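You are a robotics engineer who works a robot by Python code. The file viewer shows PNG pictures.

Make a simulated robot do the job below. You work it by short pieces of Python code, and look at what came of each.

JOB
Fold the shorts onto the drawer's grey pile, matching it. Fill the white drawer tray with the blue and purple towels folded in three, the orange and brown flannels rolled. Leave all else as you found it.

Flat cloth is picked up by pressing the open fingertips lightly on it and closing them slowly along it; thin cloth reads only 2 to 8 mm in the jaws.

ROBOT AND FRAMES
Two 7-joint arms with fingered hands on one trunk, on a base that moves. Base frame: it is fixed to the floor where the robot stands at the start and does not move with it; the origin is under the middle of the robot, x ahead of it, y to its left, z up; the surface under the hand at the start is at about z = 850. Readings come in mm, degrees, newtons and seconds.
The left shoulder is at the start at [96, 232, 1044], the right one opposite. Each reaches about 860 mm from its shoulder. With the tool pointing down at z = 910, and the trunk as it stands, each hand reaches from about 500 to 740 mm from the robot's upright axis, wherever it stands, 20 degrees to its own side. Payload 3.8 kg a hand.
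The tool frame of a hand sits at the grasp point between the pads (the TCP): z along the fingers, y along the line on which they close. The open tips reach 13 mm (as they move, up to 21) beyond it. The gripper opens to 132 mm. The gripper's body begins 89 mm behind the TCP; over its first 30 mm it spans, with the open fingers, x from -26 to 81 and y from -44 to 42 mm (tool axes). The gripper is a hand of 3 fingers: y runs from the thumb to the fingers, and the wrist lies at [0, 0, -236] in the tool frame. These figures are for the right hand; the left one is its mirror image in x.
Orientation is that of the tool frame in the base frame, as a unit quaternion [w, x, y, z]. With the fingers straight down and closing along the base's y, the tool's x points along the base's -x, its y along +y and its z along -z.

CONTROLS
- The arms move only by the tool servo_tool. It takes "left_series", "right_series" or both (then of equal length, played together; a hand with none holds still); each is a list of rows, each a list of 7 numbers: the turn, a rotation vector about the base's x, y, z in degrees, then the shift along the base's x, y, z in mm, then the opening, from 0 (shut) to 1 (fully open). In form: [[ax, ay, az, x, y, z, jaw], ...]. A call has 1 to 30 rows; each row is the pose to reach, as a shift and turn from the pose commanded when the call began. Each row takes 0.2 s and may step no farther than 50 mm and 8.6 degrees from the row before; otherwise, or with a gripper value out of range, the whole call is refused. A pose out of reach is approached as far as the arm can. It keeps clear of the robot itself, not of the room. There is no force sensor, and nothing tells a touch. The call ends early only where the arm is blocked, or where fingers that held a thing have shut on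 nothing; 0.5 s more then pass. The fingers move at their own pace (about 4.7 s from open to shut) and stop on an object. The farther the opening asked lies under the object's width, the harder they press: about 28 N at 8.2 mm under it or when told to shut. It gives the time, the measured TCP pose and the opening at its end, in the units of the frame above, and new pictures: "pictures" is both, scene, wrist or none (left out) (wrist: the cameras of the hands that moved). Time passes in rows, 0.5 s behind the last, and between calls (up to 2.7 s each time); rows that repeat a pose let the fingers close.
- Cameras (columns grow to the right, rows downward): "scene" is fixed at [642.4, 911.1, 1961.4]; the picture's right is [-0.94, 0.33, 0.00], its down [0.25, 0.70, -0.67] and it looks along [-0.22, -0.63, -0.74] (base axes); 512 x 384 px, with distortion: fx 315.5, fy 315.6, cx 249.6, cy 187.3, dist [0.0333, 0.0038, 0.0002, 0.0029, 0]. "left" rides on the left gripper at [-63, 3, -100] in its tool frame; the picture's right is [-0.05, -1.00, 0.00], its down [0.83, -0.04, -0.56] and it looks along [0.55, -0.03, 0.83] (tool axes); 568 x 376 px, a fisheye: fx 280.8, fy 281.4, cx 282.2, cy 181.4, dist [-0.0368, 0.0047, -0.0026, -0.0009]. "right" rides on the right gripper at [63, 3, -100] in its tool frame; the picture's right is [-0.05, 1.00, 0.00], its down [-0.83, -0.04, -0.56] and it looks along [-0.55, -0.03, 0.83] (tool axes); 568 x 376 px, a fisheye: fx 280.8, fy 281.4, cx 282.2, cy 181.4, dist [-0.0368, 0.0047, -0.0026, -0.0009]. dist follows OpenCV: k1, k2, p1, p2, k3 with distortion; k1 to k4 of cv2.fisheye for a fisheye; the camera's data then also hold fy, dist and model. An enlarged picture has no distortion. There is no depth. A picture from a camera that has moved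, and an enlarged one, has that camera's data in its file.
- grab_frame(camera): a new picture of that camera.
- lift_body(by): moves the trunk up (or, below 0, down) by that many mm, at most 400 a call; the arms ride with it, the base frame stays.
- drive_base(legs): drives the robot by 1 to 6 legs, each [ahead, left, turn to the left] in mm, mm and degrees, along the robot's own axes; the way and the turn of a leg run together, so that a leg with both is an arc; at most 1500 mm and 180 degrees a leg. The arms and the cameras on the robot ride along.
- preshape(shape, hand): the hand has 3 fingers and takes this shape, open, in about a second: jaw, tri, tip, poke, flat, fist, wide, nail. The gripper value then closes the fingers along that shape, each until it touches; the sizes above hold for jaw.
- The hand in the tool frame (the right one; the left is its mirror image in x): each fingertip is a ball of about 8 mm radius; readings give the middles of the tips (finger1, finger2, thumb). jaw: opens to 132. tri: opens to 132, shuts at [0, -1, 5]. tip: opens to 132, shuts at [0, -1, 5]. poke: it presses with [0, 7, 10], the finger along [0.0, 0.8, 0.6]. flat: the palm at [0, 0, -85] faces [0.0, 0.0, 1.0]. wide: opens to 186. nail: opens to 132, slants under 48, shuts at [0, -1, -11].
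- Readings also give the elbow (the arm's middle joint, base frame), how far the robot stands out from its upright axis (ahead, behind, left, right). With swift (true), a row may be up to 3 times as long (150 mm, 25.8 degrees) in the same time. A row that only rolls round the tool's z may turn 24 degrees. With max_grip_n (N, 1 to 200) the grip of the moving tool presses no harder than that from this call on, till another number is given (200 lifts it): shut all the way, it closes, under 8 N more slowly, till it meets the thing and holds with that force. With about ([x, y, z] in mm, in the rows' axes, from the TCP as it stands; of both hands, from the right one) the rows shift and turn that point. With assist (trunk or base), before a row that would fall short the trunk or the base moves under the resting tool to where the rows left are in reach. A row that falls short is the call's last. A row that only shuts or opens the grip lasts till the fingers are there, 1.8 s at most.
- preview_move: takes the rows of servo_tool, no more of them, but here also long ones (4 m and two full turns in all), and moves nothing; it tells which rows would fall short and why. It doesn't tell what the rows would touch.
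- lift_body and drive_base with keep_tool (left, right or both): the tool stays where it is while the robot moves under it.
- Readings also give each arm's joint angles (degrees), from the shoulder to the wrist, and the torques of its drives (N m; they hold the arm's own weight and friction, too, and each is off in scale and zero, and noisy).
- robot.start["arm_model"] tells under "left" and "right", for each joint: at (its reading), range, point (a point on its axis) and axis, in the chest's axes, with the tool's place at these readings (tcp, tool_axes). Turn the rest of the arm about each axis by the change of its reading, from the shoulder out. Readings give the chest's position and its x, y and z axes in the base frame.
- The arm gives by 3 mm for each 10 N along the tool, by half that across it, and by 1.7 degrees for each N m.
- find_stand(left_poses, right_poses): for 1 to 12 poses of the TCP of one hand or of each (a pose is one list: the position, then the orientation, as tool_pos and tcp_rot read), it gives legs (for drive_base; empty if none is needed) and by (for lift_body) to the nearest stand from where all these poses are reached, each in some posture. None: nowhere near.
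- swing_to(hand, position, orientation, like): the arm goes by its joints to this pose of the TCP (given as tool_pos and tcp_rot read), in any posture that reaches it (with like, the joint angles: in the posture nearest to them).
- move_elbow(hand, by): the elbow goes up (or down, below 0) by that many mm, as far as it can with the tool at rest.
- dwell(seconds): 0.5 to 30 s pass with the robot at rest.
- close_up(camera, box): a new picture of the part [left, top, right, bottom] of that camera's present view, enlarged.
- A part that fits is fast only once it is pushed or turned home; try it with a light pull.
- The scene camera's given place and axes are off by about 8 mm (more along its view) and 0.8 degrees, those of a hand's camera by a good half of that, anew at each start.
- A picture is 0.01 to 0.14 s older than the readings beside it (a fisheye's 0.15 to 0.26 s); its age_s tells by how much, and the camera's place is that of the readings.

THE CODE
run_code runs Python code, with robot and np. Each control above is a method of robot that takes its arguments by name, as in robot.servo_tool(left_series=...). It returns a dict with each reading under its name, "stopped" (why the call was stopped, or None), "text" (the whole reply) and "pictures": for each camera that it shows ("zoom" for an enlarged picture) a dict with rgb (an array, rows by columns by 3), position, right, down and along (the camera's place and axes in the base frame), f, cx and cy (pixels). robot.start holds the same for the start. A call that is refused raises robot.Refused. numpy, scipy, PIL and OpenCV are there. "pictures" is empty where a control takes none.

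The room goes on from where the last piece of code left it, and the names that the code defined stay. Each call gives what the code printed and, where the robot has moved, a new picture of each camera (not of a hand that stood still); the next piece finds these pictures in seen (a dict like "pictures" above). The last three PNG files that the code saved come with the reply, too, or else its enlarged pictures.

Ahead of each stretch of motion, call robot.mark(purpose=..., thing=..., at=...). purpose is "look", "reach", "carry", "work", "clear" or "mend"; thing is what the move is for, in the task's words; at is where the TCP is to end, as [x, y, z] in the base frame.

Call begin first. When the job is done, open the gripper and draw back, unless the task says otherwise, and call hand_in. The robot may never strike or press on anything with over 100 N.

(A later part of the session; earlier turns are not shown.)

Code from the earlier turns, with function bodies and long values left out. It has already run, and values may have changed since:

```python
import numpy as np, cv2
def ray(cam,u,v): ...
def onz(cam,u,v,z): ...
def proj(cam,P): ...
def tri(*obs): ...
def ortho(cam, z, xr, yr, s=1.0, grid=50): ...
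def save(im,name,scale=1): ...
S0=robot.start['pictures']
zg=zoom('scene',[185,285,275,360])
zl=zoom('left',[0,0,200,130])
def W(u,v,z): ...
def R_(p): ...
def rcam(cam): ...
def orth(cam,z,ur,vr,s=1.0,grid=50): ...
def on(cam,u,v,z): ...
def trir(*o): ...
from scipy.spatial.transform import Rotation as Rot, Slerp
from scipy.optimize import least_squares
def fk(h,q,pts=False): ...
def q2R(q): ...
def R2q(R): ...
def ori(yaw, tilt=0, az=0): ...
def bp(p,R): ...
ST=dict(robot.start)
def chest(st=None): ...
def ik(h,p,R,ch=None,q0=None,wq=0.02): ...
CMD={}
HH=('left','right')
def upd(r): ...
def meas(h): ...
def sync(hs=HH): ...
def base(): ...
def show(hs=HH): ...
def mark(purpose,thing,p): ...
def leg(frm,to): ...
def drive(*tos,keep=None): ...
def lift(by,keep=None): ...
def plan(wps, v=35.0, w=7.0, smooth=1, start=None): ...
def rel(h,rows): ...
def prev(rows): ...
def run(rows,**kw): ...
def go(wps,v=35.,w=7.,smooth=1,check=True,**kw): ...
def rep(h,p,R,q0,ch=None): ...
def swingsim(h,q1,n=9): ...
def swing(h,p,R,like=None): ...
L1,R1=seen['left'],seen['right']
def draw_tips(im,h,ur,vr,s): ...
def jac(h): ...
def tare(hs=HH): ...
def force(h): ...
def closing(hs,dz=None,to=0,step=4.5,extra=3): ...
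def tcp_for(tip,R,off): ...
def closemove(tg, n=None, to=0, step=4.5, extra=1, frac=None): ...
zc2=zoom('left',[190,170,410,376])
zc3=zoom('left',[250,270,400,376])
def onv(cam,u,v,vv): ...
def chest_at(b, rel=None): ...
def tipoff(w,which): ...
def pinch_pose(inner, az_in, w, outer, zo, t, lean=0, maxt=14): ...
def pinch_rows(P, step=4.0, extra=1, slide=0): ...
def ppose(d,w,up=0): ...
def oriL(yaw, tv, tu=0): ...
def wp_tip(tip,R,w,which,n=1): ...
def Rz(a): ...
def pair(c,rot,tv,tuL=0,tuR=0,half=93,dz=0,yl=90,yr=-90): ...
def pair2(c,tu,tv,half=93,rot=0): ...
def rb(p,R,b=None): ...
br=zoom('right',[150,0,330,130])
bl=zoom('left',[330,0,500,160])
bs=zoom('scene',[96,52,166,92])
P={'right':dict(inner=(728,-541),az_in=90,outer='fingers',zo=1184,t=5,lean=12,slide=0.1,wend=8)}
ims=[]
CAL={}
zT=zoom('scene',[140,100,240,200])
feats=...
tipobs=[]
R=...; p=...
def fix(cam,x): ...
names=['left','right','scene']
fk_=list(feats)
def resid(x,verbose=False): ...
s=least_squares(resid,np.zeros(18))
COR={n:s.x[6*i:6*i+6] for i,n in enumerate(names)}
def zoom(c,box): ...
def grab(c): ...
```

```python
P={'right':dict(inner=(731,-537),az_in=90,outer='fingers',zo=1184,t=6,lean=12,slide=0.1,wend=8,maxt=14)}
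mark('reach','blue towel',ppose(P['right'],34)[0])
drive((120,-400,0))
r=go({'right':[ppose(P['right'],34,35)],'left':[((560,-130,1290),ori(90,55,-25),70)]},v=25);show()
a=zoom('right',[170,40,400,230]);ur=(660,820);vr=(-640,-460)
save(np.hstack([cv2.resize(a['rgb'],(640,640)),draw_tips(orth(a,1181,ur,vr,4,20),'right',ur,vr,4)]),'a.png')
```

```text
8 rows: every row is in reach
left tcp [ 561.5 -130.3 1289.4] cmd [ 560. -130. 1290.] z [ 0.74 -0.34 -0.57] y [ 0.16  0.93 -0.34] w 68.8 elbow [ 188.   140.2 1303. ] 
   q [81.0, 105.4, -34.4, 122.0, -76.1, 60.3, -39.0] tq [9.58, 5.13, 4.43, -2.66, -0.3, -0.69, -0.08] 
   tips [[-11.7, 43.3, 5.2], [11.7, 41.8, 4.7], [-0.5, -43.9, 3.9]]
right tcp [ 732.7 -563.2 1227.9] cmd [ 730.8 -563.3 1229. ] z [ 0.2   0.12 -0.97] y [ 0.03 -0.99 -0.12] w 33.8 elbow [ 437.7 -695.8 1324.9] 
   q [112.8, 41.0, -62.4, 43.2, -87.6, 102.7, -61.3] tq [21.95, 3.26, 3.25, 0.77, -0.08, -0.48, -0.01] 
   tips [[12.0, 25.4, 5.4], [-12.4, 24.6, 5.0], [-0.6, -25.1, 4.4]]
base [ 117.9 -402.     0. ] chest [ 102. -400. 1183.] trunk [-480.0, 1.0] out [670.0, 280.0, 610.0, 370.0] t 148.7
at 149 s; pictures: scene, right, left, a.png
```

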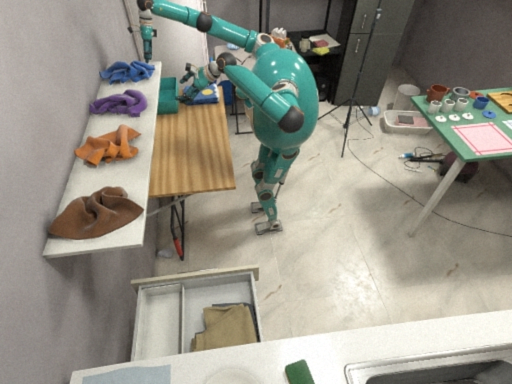

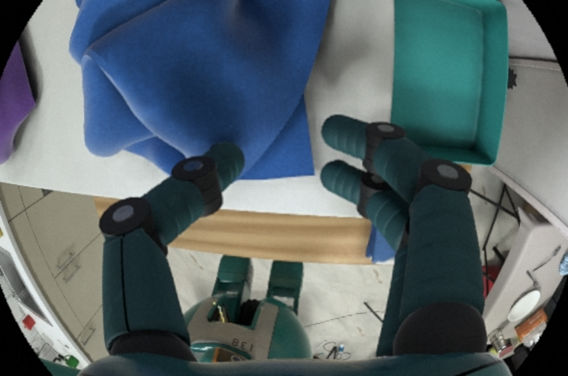

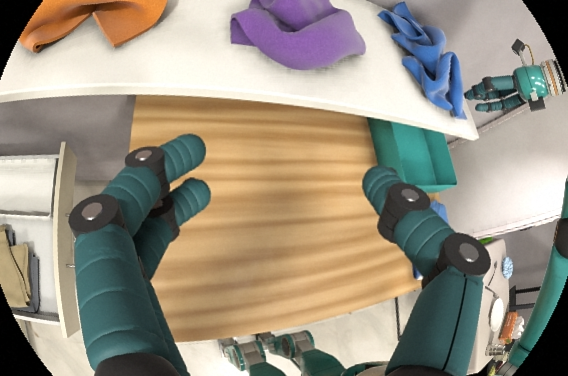

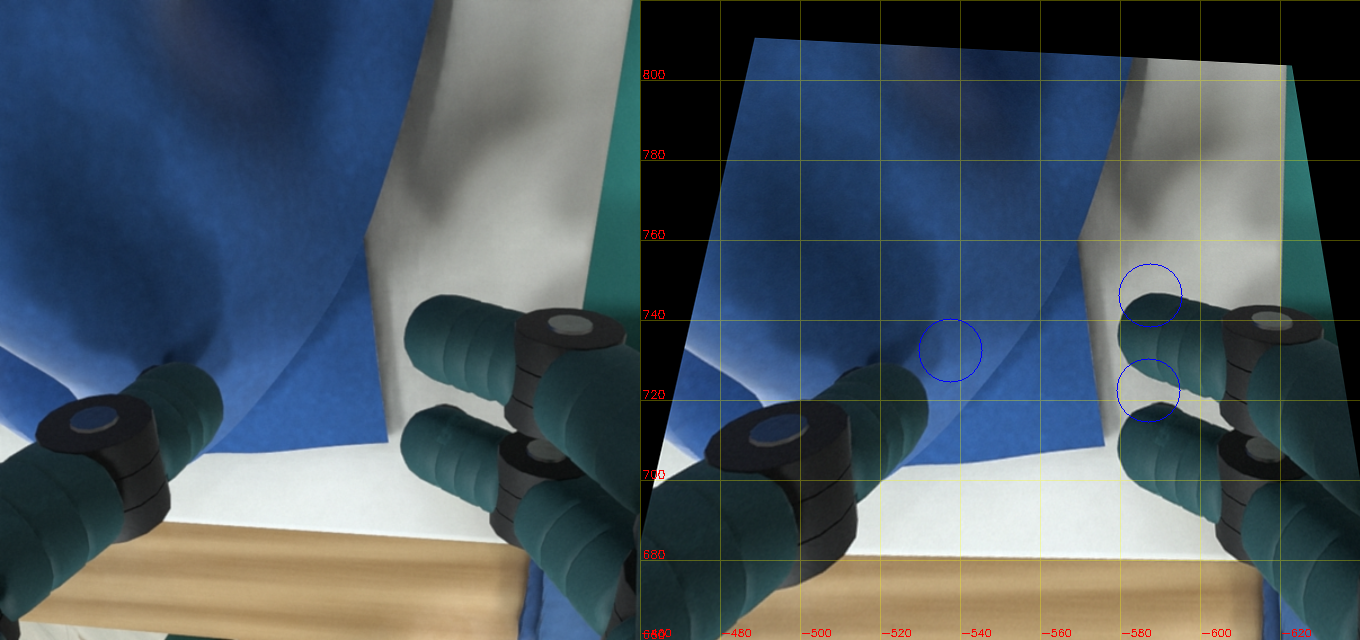

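```python
P={'right':dict(inner=(720,-556),az_in=90,outer='fingers',zo=1184,t=6,lean=12,slide=0.0,wend=6,maxt=16)}
a1=ppose(P['right'],28,22);a2=ppose(P['right'],28,3);P['right']['inner']=(720,-544);a3=ppose(P['right'],28,0)
r=go({'right':[a1+(2,),a2+(2,),a3+(3,)]},v=12,smooth=0);show(['right'])
a=zoom('right',[190,70,390,230]);b=zoom('left',[430,60,530,140]);save(np.hstack([a['rgb'],b['rgb']]),'a.png',1.2)
```

```text
7 rows: every row is in reach
right tcp [ 720.2 -570.6 1202. ] cmd [ 719.8 -567.3 1194. ] z [ 0.21  0.12 -0.97] y [ 0.03 -0.99 -0.12] w 29.2 elbow [ 434.5 -733.2 1305.9] 
   q [107.8, 46.5, -61.3, 55.9, -86.8, 100.3, -55.5] tq [11.21, -1.66, 0.68, 1.64, 1.67, -0.26, 0.16] 
   tips [[11.7, 22.1, 5.6], [-12.4, 24.6, 5.0], [0.9, -22.9, 4.9]]
base [ 117.8 -402.     0. ] chest [ 101. -399. 1183.] trunk [-480.0, 1.0] out [660.0, 280.0, 610.0, 400.0] t 150.6
at 151 s; pictures: scene, right, a.png
```

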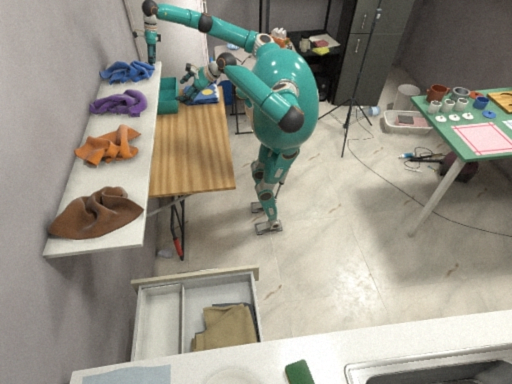

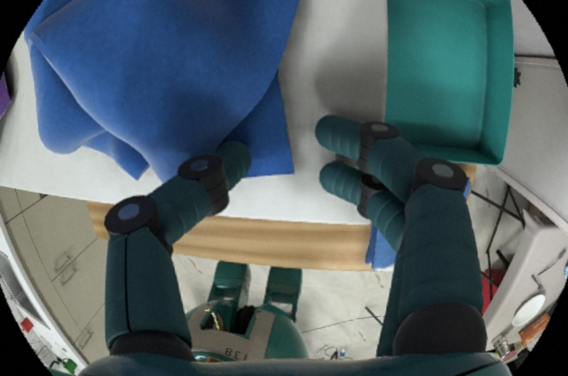

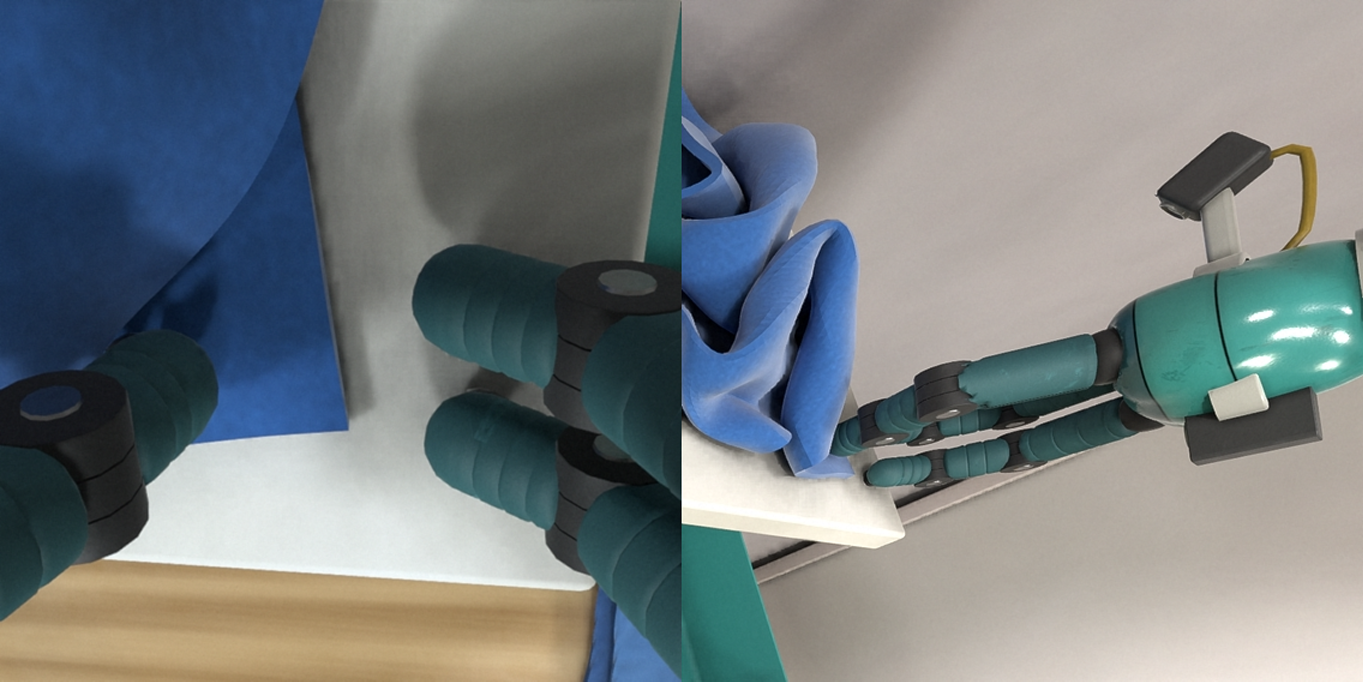

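```python
P['right'].update(inner=(720,-544),zo=1190.5,t=5,maxt=13)
rows=plan({'right':[ppose(P['right'],28)+(2,)]})
rows['right']+=pinch_rows(P,step=3.5)['right']
r=run(rows);show(['right'])
a=zoom('right',[190,70,390,230]);b=zoom('left',[440,70,510,130]);save(np.hstack([a['rgb'],b['rgb']]),'a.png',1.2)
```

```text
right tcp [ 721.6 -556.2 1199.2] cmd [ 719.7 -556.6 1199.9] z [ 0.21  0.22 -0.95] y [ 0.04 -0.98 -0.22] w 0.0 elbow [ 435.8 -739.  1297.9] 
   q [106.0, 47.0, -58.8, 56.6, -84.0, 97.9, -55.1] tq [21.24, 2.72, 3.99, 0.06, 0.0, -0.46, -0.1] 
   tips [[11.8, 3.5, 5.4], [-12.3, 1.9, 5.2], [0.0, -0.8, 4.4]]
base [ 117.9 -401.9    0. ] chest [ 102. -399. 1182.] trunk [-480.0, 1.0] out [660.0, 280.0, 610.0, 410.0] t 154.0
at 154 s; pictures: scene, right, a.png
```

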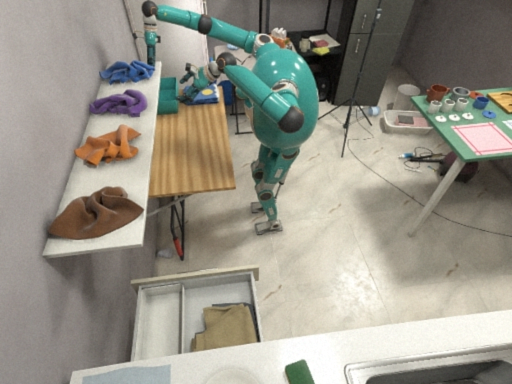

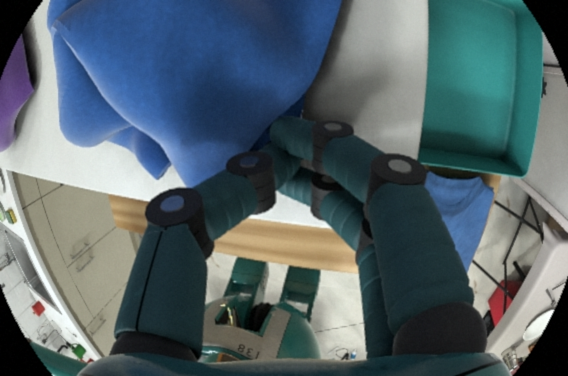

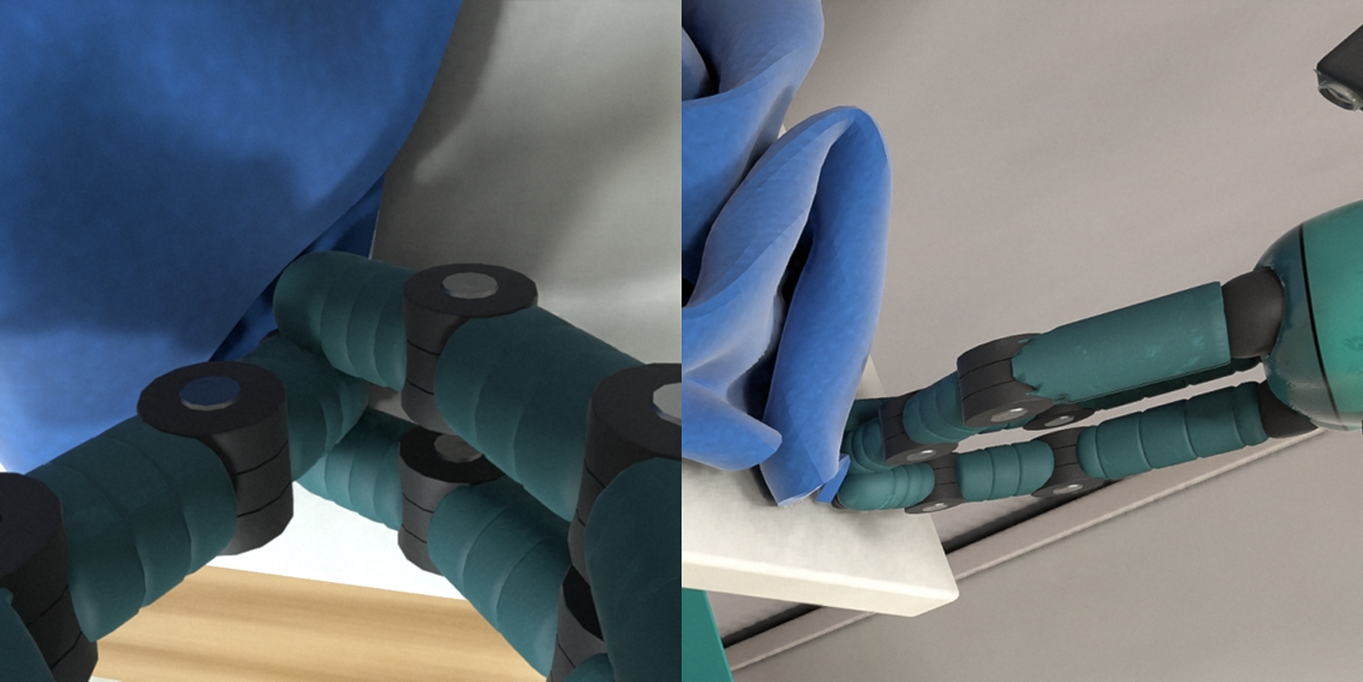

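```python
mark('mend','blue towel',(712,-575,1225))
p,R,j=CMD['right']
r=go({'right':[(p+[0,-10,4],None,26,3),((712,-575,1222),oriL(-90,4,8),30,3)]},v=12);show(['right'])
a=zoom('right',[170,40,400,230]);b=zoom('left',[440,70,510,130]);ur=(660,820);vr=(-640,-460)
save(np.hstack([cv2.resize(a['rgb'],(640,640)),draw_tips(orth(a,1181,ur,vr,4,20),'right',ur,vr,4)]),'a.png');save(b['rgb'],'b.png',1.3)
```

```text
6 rows: every row is in reach
right tcp [ 713.8 -574.6 1220.7] cmd [ 712. -575. 1222.] z [ 0.14  0.07 -0.99] y [ 0.01 -1.   -0.07] w 30.8 elbow [ 436.6 -705.2 1322.9] 
   q [112.3, 42.5, -63.3, 46.4, -86.8, 106.6, -59.5] tq [21.91, 3.48, 3.26, -0.09, -0.09, -0.25, -0.1] 
   tips [[12.2, 21.8, 5.1], [-12.0, 22.5, 5.4], [0.3, -24.7, 4.0]]
base [ 117.9 -401.9    0. ] chest [ 102. -399. 1182.] trunk [-480.0, 1.0] out [660.0, 280.0, 610.0, 380.0] t 155.7
at 156 s; pictures: scene, right, a.png, b.png
```

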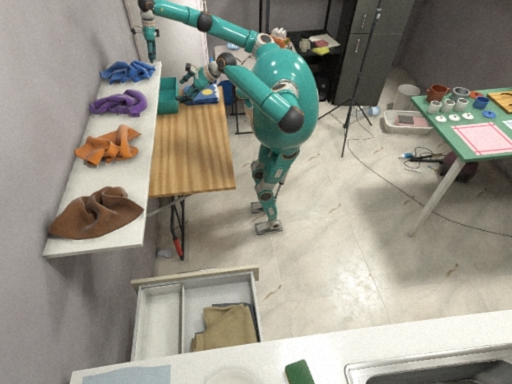

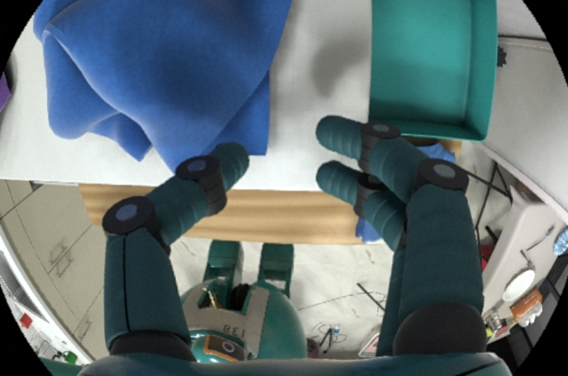

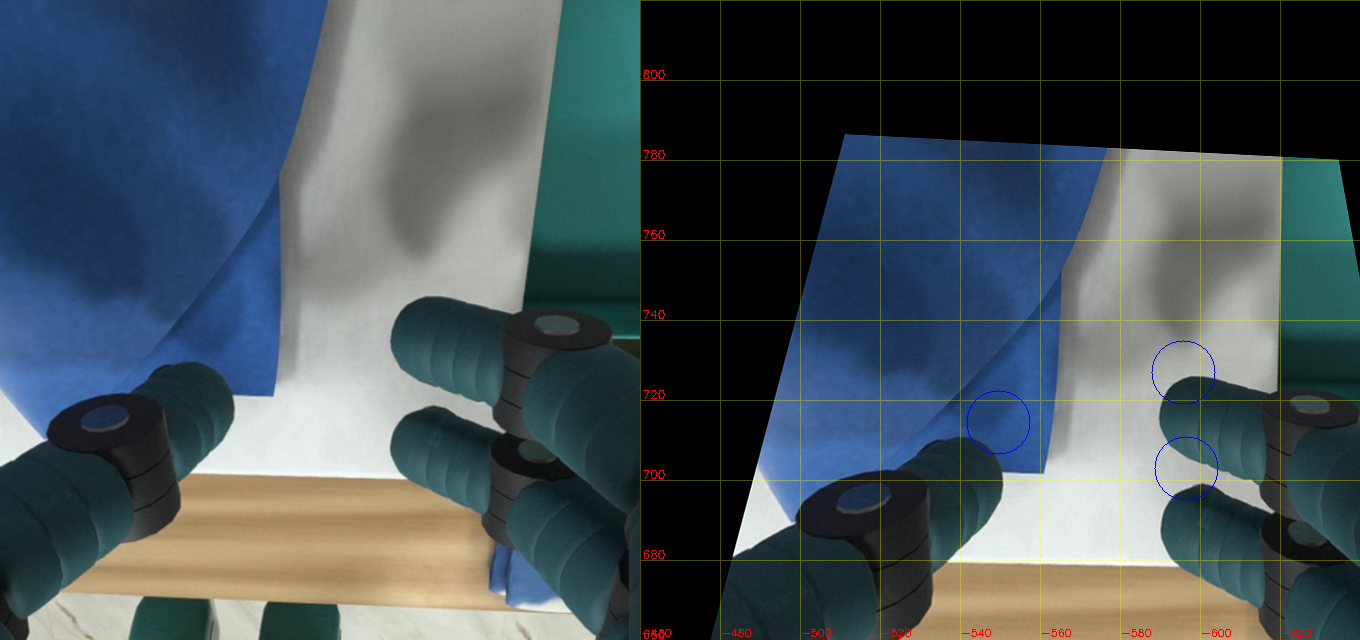

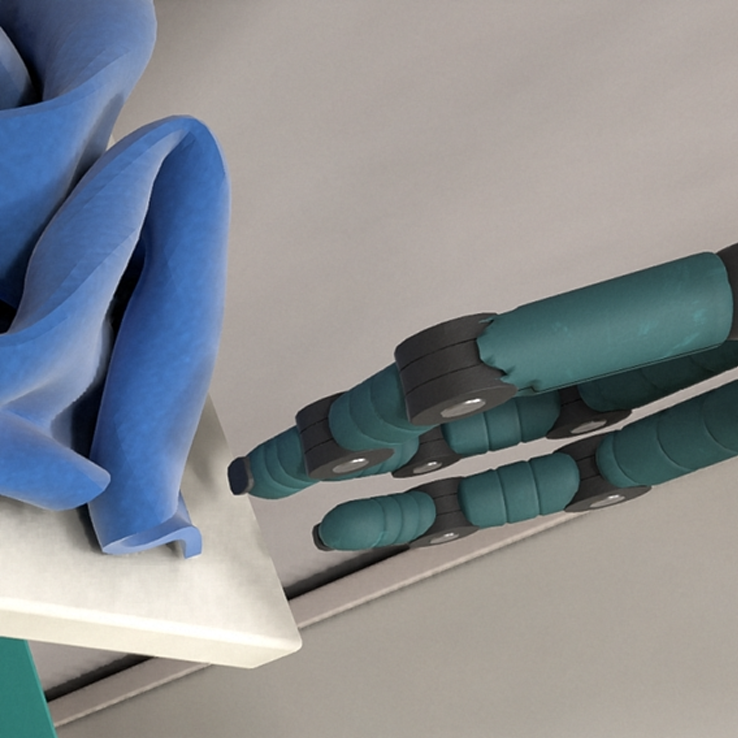

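```python
Rd=oriL(-90,-8,8)
w={'right':[wp_tip((716,-546,1204),Rd,34,'thumb',2),wp_tip((716,-544,1193.5),Rd,34,'thumb',3),wp_tip((706,-575,1193.5),Rd,34,'thumb',5),wp_tip((706,-575,1210),Rd,40,'thumb',2),wp_tip((712,-545,1218),oriL(-90,0,8),46,'thumb',3)]}
r=go(w,v=12,smooth=0);show(['right'])
a=zoom('right',[170,40,400,230]);b=zoom('left',[440,70,510,130]);ur=(660,820);vr=(-640,-460)
save(np.hstack([cv2.resize(a['rgb'],(640,640)),draw_tips(orth(a,1181,ur,vr,4,20),'right',ur,vr,4)]),'a.png');save(b['rgb'],'b.png',1.3)
```

```text
15 rows: every row is in reach
right tcp [ 713.  -576.7 1220.6] cmd [ 711.4 -577.  1222. ] z [ 0.14 -0.   -0.99] y [ 0. -1.  0.] w 45.0 elbow [ 432.6 -695.8 1339. ] 
   q [116.6, 42.1, -73.8, 45.7, -81.7, 105.0, -59.7] tq [22.28, 3.04, 3.33, -0.29, -0.08, -0.3, 0.01] 
   tips [[11.5, 30.9, 5.0], [-11.8, 31.0, 5.2], [-0.6, -31.7, 5.2]]
base [ 117.9 -401.9    0. ] chest [ 103. -399. 1182.] trunk [-480.0, 1.0] out [660.0, 280.0, 610.0, 360.0] t 159.1
at 159 s; pictures: scene, right, a.png, b.png
```

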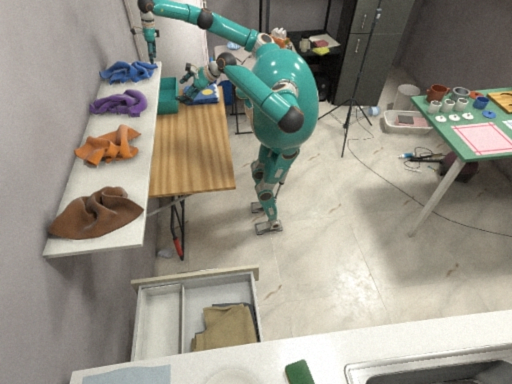

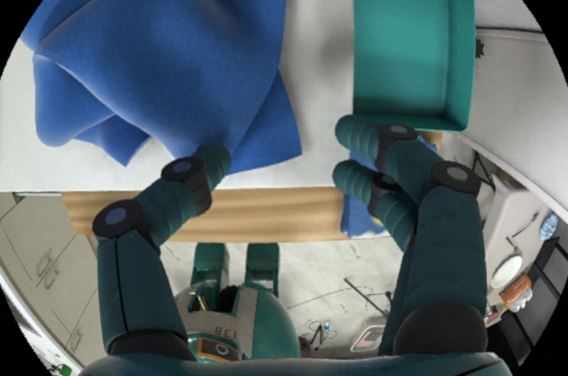

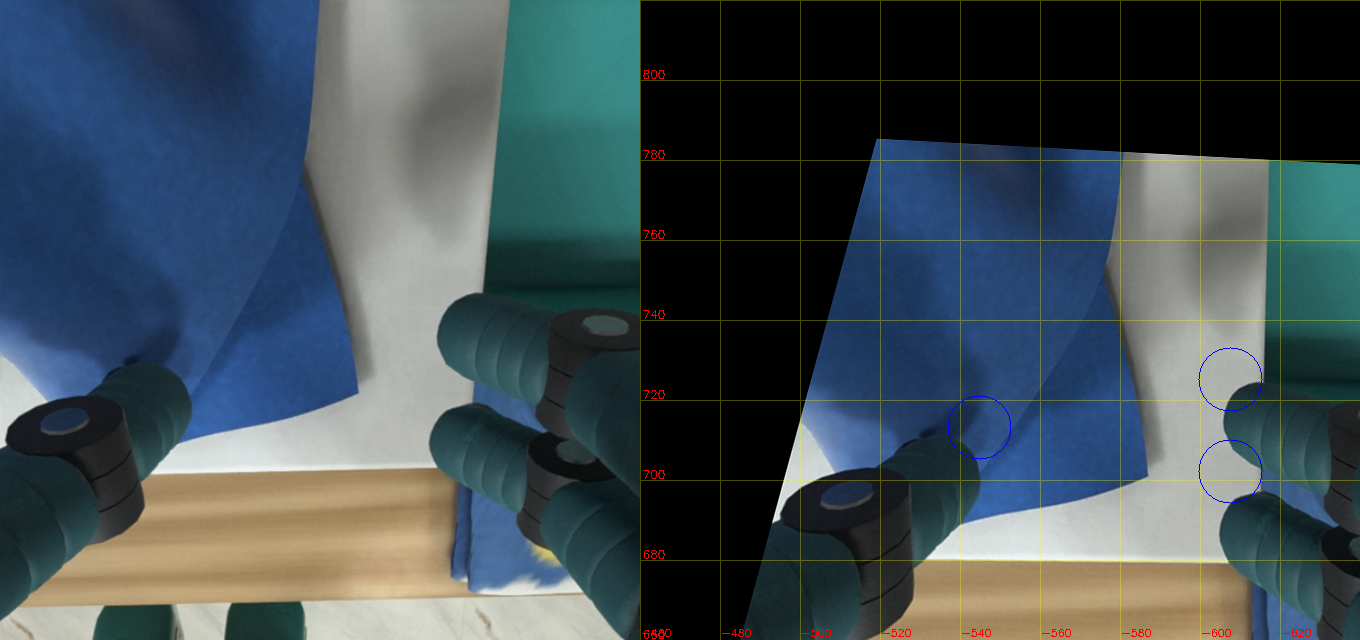

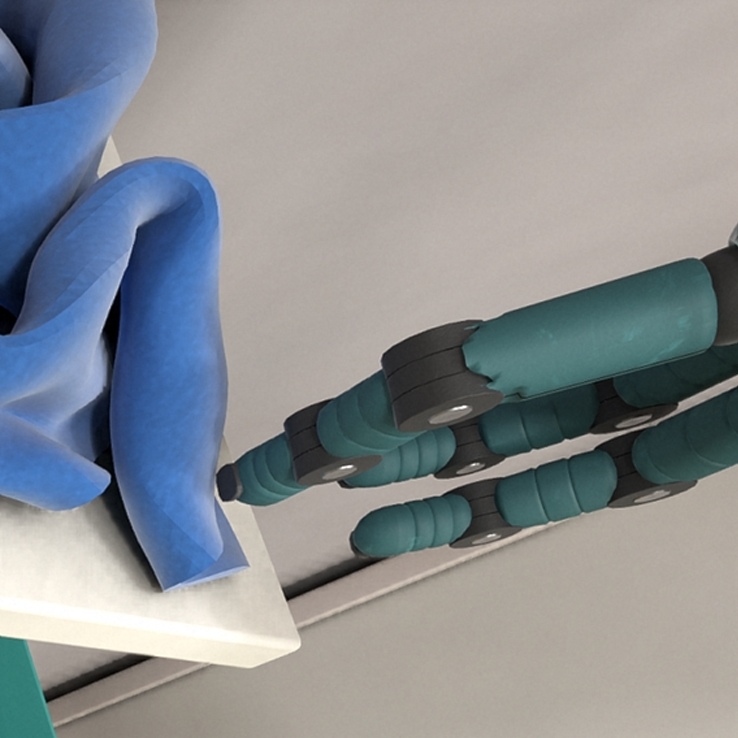

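```python
P={'right':dict(inner=(709,-564),az_in=102,outer='fingers',zo=1189.5,t=1.5,lean=7,slide=0.0,wend=6,maxt=3)}
a1=ppose(P['right'],32,20);a2=ppose(P['right'],32,5);P['right']['inner']=(706,-551);a25=ppose(P['right'],32,5);a3=ppose(P['right'],32,0)
r=go({'right':[a1+(2,),a2+(2,),a25+(2,),a3+(2,)]},v=12,smooth=0);show(['right'])
a=zoom('right',[190,70,390,230]);b=zoom('left',[440,70,510,130]);save(np.hstack([a['rgb'],b['rgb']]),'a.png',1.2)
```

```text
8 rows: every row is in reach
right tcp [ 712.5 -575.6 1198.6] cmd [ 710.8 -575.6 1196.5] z [ 0.12  0.05 -0.99] y [ 0.21 -0.98 -0.03] w 31.8 elbow [ 434.4 -710.7 1323.9] 
   q [113.1, 44.0, -71.9, 48.8, -80.2, 103.0, -70.3] tq [17.23, 2.57, 2.37, 0.48, 0.29, 0.19, -0.06] 
   tips [[12.7, 23.8, 5.3], [-12.1, 24.0, 4.7], [-0.1, -24.3, 4.5]]
base [ 117.9 -401.9    0. ] chest [ 102. -399. 1183.] trunk [-480.0, 1.0] out [670.0, 280.0, 610.0, 380.0] t 161.0
at 161 s; pictures: scene, right, a.png
```

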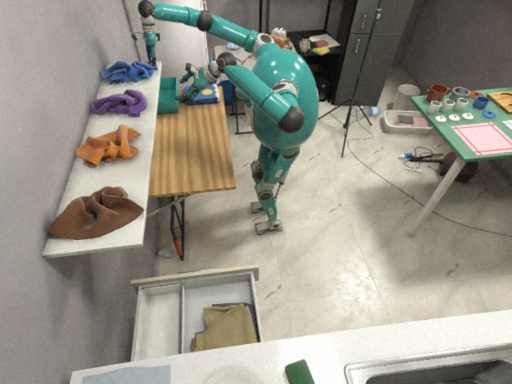

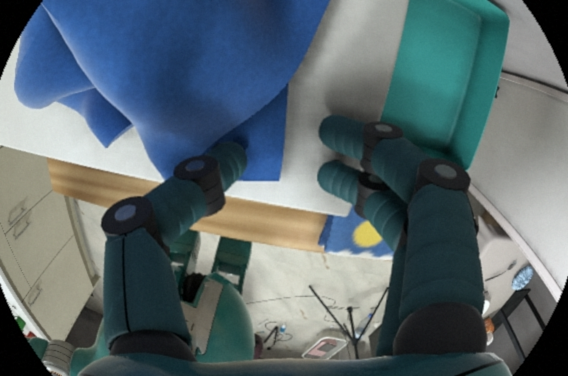

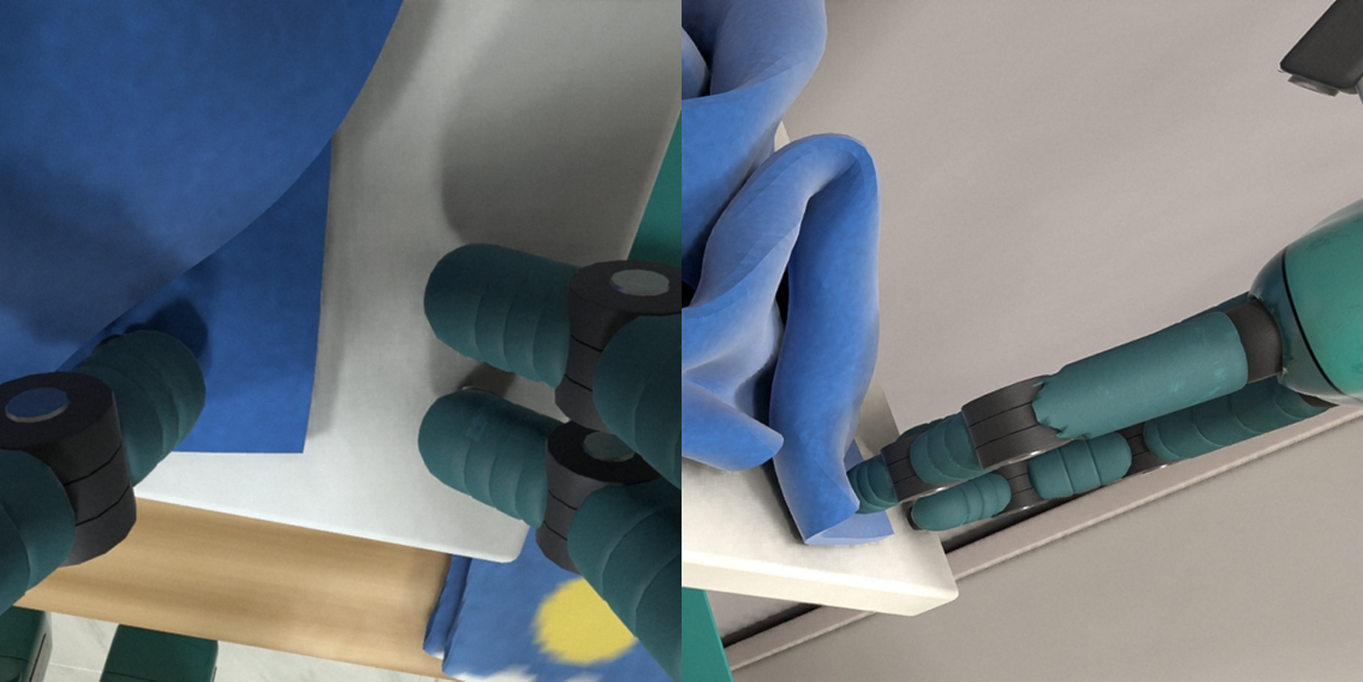

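```python
P['right']['zo']=1189
r=run(pinch_rows(P,step=3.5));show(['right'])
a=zoom('right',[190,70,390,230]);b=zoom('left',[440,70,510,130]);save(np.hstack([a['rgb'],b['rgb']]),'a.png',1.2)
```

```text
right tcp [ 709.8 -562.7 1196.9] cmd [ 708.1 -563.  1195.8] z [ 0.11  0.07 -0.99] y [ 0.21 -0.98 -0.05] w 0.0 elbow [ 437.  -707.1 1323. ] 
   q [113.1, 43.3, -71.3, 49.3, -79.4, 102.8, -68.8] tq [18.25, 3.03, 2.51, -0.23, -0.07, -0.14, 0.03] 
   tips [[12.1, -0.9, 4.6], [-12.4, 0.5, 3.7], [0.1, 0.6, 1.5]]
base [ 117.9 -401.9    0. ] chest [ 102. -399. 1182.] trunk [-480.0, 1.0] out [660.0, 280.0, 610.0, 370.0] t 163.7
at 164 s; pictures: scene, right, a.png
```

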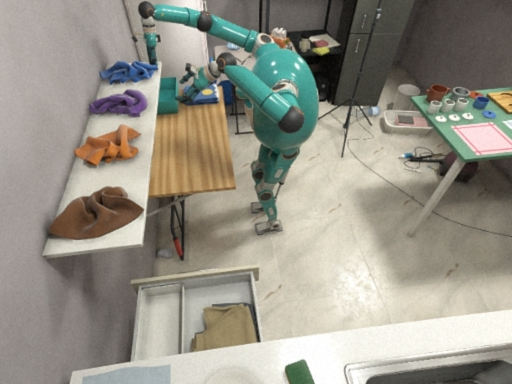

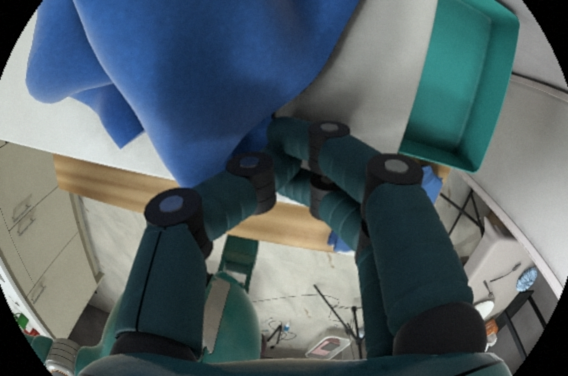

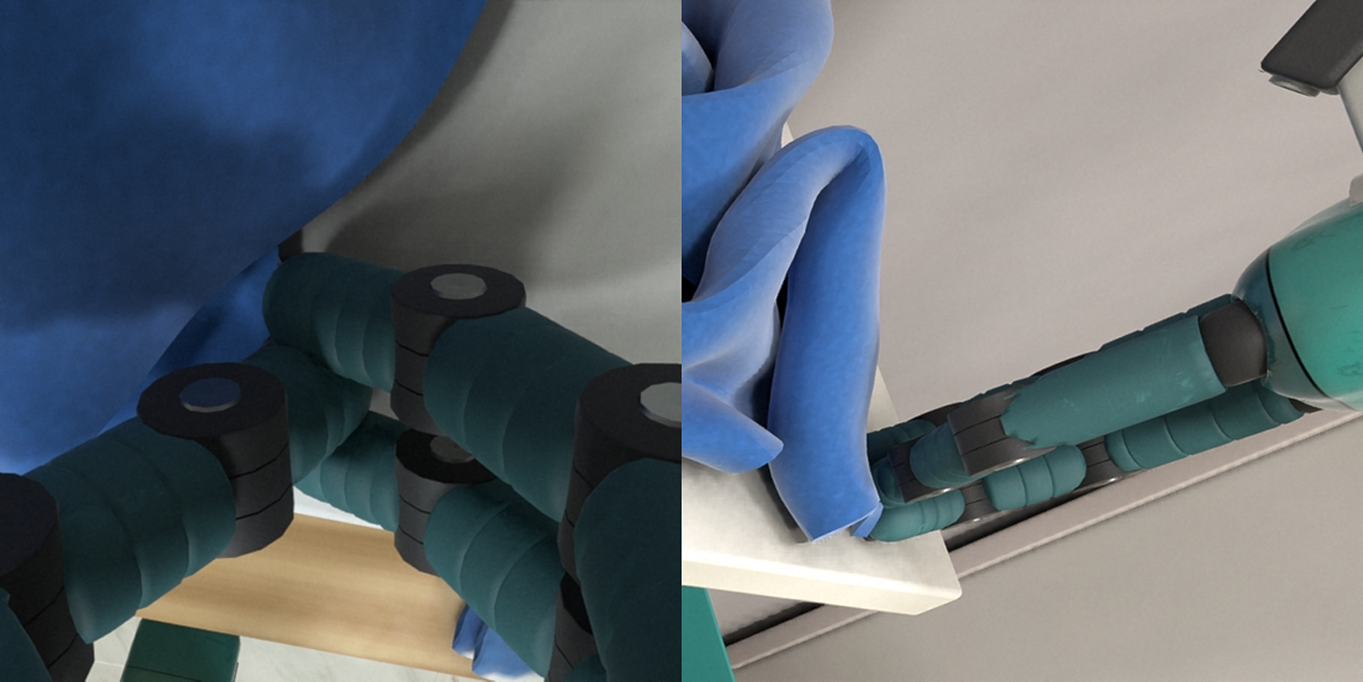

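```python
p,R,j=CMD['right']
r=go({'right':[(p+[1,-8,8],None,24,2),((712,-560,1228),ori(-78,8,0),45,3),((712,-530,1232),ori(-78,8,0),62,3)]},v=14);show(['right'])
a=zoom('right',[140,30,400,250]);b=zoom('left',[430,60,510,130]);ur=(660,820);vr=(-620,-440)
save(np.hstack([cv2.resize(a['rgb'],(640,640)),draw_tips(orth(a,1193,ur,vr,4,20),'right',ur,vr,4)]),'a.png');save(b['rgb'],'b.png',1.3)
```

```text
8 rows: every row is in reach
right tcp [ 713.8 -530.2 1231. ] cmd [ 712. -530. 1232.] z [ 0.14  0.   -0.99] y [ 0.21 -0.98  0.03] w 61.0 elbow [ 435.5 -651.6 1345.1] 
   q [119.3, 34.6, -73.4, 37.9, -82.2, 106.0, -71.4] tq [22.38, 3.06, 2.75, -0.7, -0.15, -0.16, -0.1] 
   tips [[12.9, 38.6, 5.0], [-12.8, 38.8, 5.5], [0.3, -40.0, 4.0]]
base [ 117.9 -401.9    0. ] chest [ 102. -399. 1182.] trunk [-480.0, 1.0] out [660.0, 280.0, 610.0, 320.0] t 165.7
at 166 s; pictures: scene, right, a.png, b.png
```

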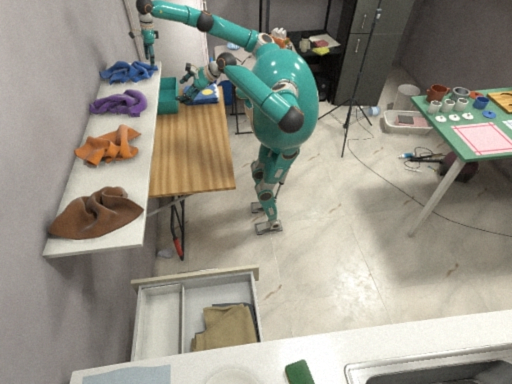

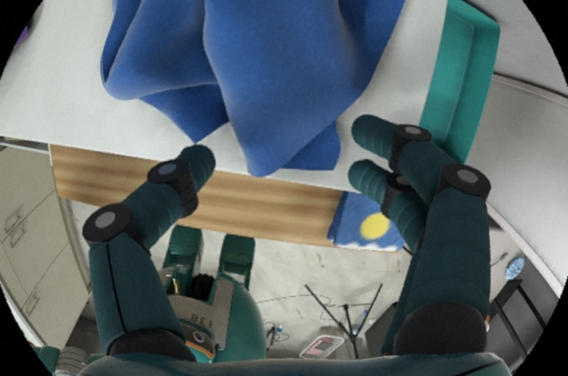

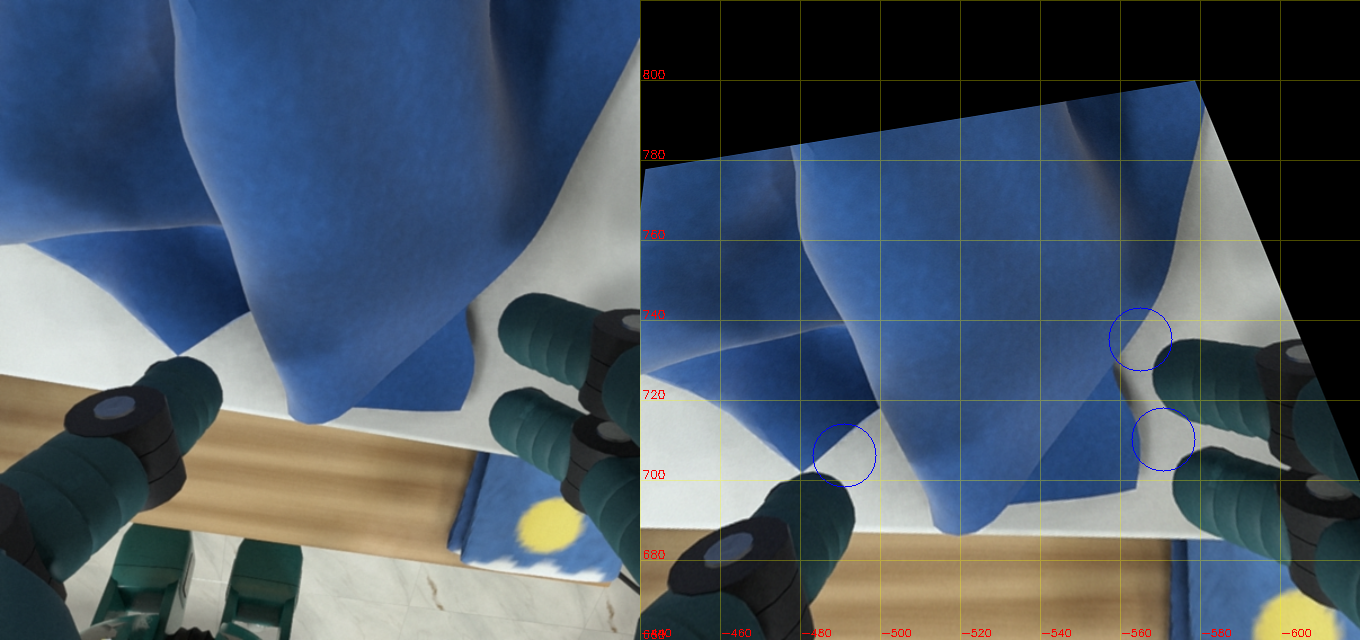

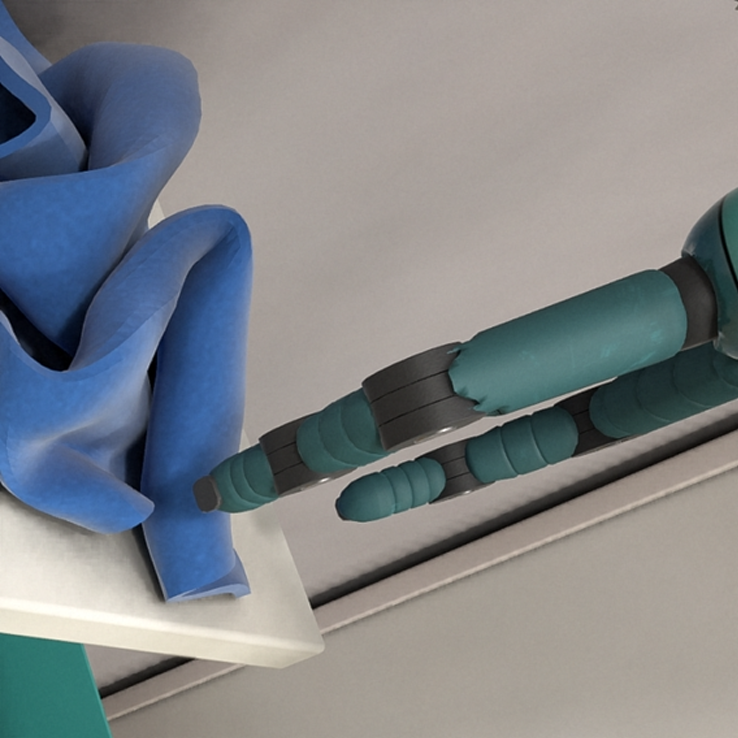

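```python
Rg=ori(-82,7,8)
r=go({'right':[((706,-537,1215),Rg,62,2),((706,-537,1196.5),None,62,3)]},v=14)
r=run(closing(['right'],step=5,extra=1));show(['right'])
a=zoom('right',[190,70,390,230]);b=zoom('left',[430,60,510,130]);save(np.hstack([a['rgb'],b['rgb']]),'a.png',1.2)
```

```text
5 rows: every row is in reach
right tcp [ 707.2 -537.5 1197. ] cmd [ 706.  -537.  1196.5] z [ 0.12  0.02 -0.99] y [ 0.14 -0.99 -0.  ] w 13.0 elbow [ 438.9 -686.4 1327.1] 
   q [114.7, 39.7, -72.6, 49.1, -81.0, 103.2, -62.0] tq [19.49, 2.34, 2.89, -0.19, 0.17, -0.46, -0.03] 
   tips [[11.7, 12.1, 3.8], [-12.0, 10.7, 3.9], [0.0, -6.3, -1.3]]
base [ 117.9 -401.9    0. ] chest [ 102. -399. 1182.] trunk [-480.0, 1.0] out [660.0, 280.0, 610.0, 350.0] t 171.5
at 172 s; pictures: scene, right, a.png
```

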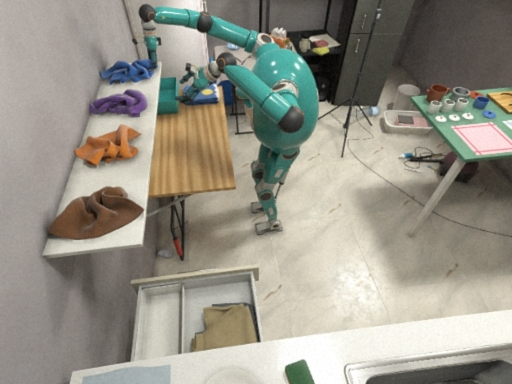

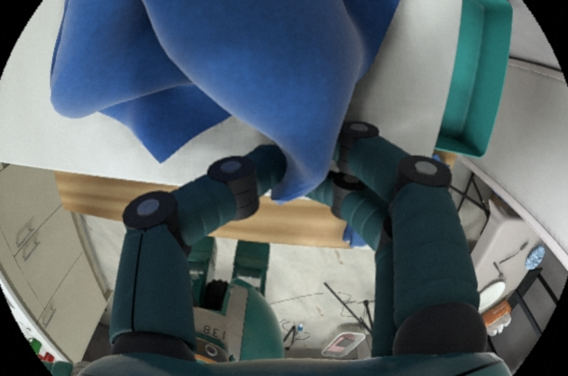

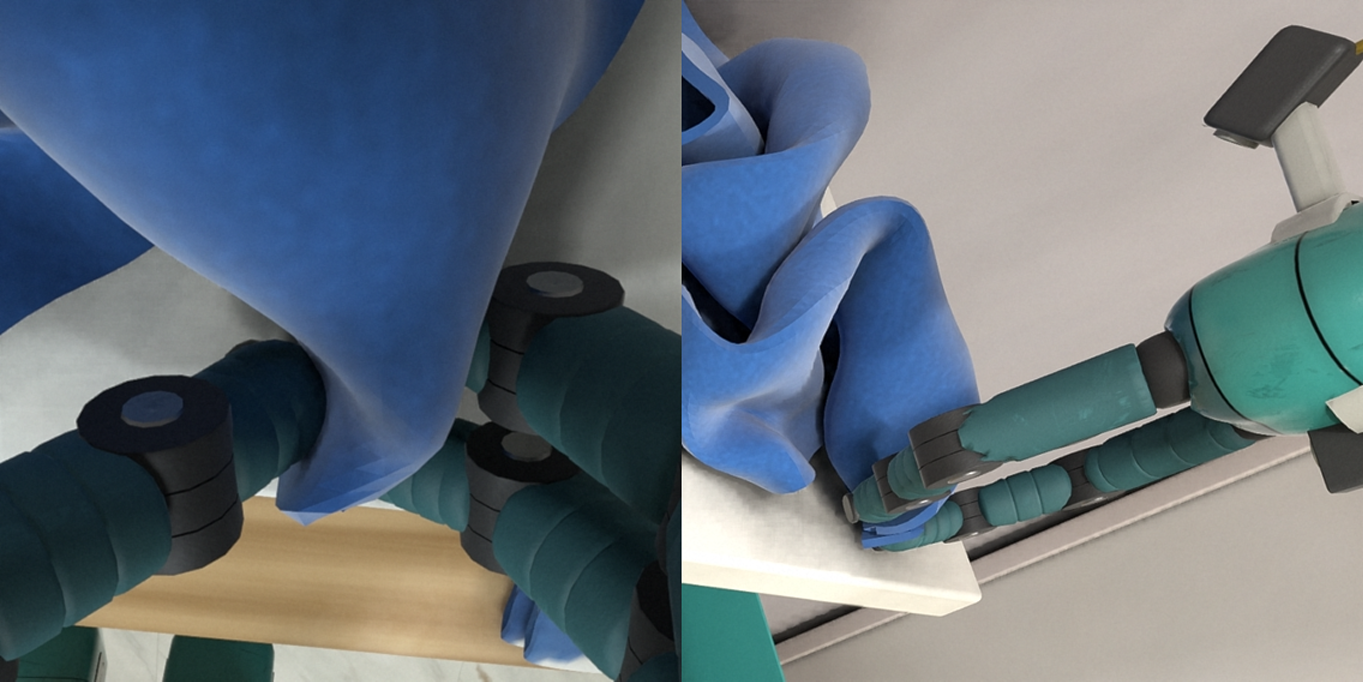

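```python
mark('carry','blue towel',(520,-450,1380))
r=go({'right':[((690,-530,1250),ori(-90,14,10),None),((600,-490,1340),ori(-120,28,35),None),((520,-450,1385),ori(-150,42,60),None)],
      'left':[((555,-130,1270),ori(80,58,-35),None),((545,-130,1230),ori(60,66,-50),None),((520,-150,1180),ori(30,78,-70),70)]},v=25,w=7);show()
z=zoom('scene',[130,10,260,150]);save(z['rgb'],'a.png',2)
```

```text
15 rows: every row is in reach
left tcp [ 521.3 -150.  1180.3] cmd [ 520. -150. 1180.] z [ 0.33 -0.92 -0.2 ] y [ 0.91  0.37 -0.17] w 68.8 elbow [ 232.8  104.  1018.1] 
   q [23.2, 54.5, 24.0, 114.0, -60.4, 75.5, -114.2] tq [9.87, 13.28, 3.38, 2.11, 0.69, -0.8, -0.08] 
   tips [[-11.7, 43.3, 5.2], [11.7, 41.8, 4.7], [-0.5, -43.9, 3.9]]
right tcp [ 521.9 -450.2 1383.9] cmd [ 520. -450. 1385.] z [ 0.33  0.58 -0.74] y [-0.76 -0.31 -0.58] w 5.8 elbow [ 350.2 -808.8 1383.1] 
   q [123.0, 66.3, -55.8, 94.3, -59.3, 81.9, 40.8] tq [13.97, 0.79, 3.98, -3.64, -0.03, -0.92, -0.09] 
   tips [[12.3, 10.0, 4.8], [-11.8, 11.0, 5.3], [-0.2, -7.9, 1.7]]
base [ 117.9 -401.9    0. ] chest [ 102. -399. 1183.] trunk [-480.0, 1.0] out [460.0, 280.0, 580.0, 480.0] t 175.9
at 176 s; pictures: scene, right, left, a.png
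```

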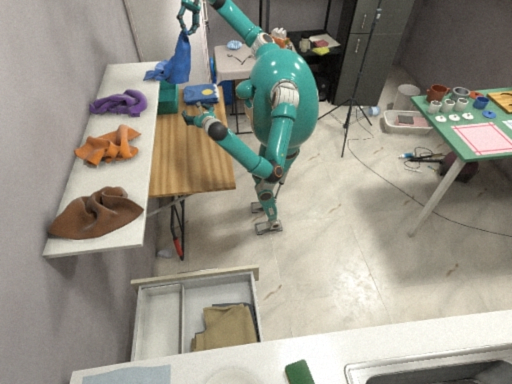

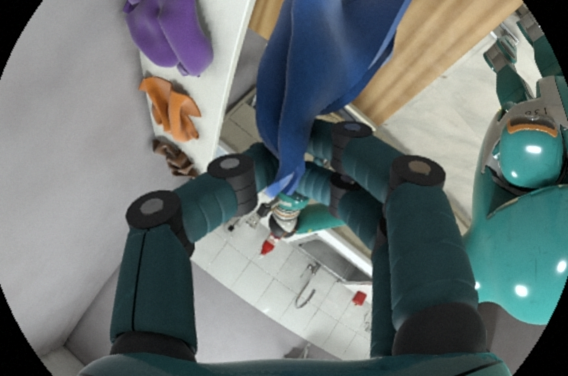

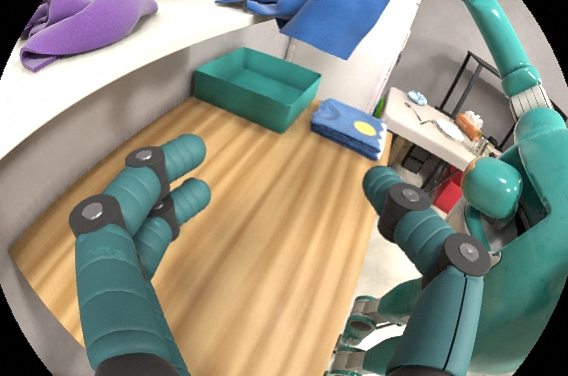

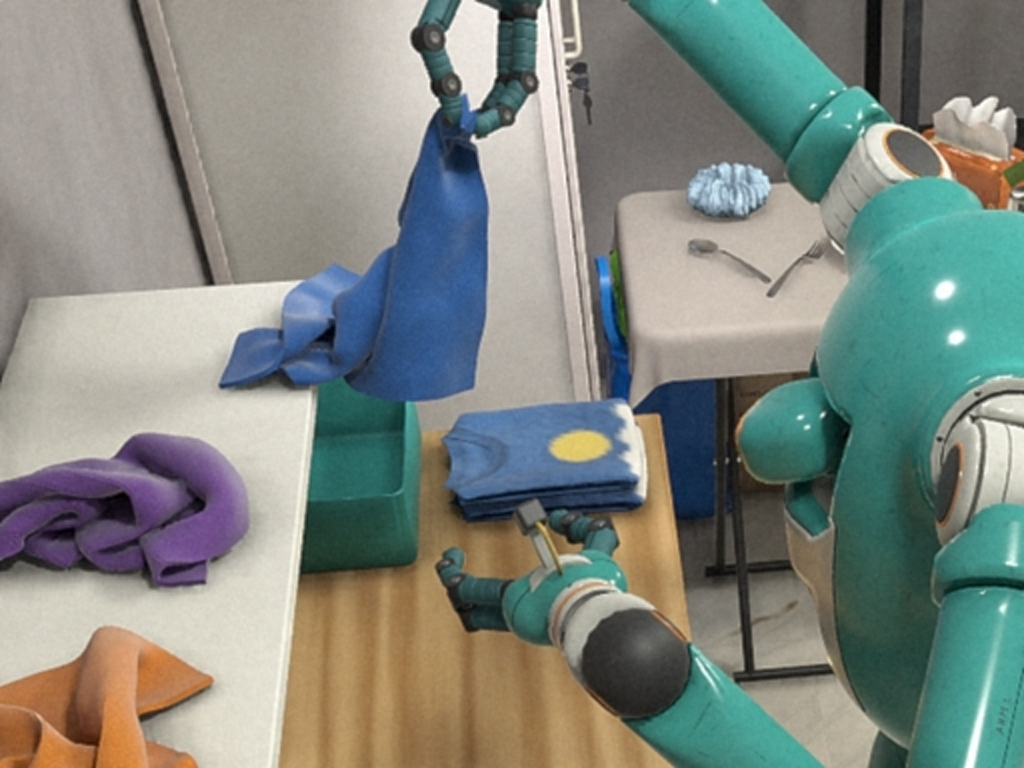

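```python
z=zoom('scene',[160,20,210,90]);a=zoom('left',[240,0,400,90]);b=zoom('right',[200,0,440,220])
save(z['rgb'],'a.png',2);save(a['rgb'],'b.png',1.5);save(b['rgb'],'c.png',1.5)
```

```text
at 179 s; pictures: a.png, b.png, c.png
```

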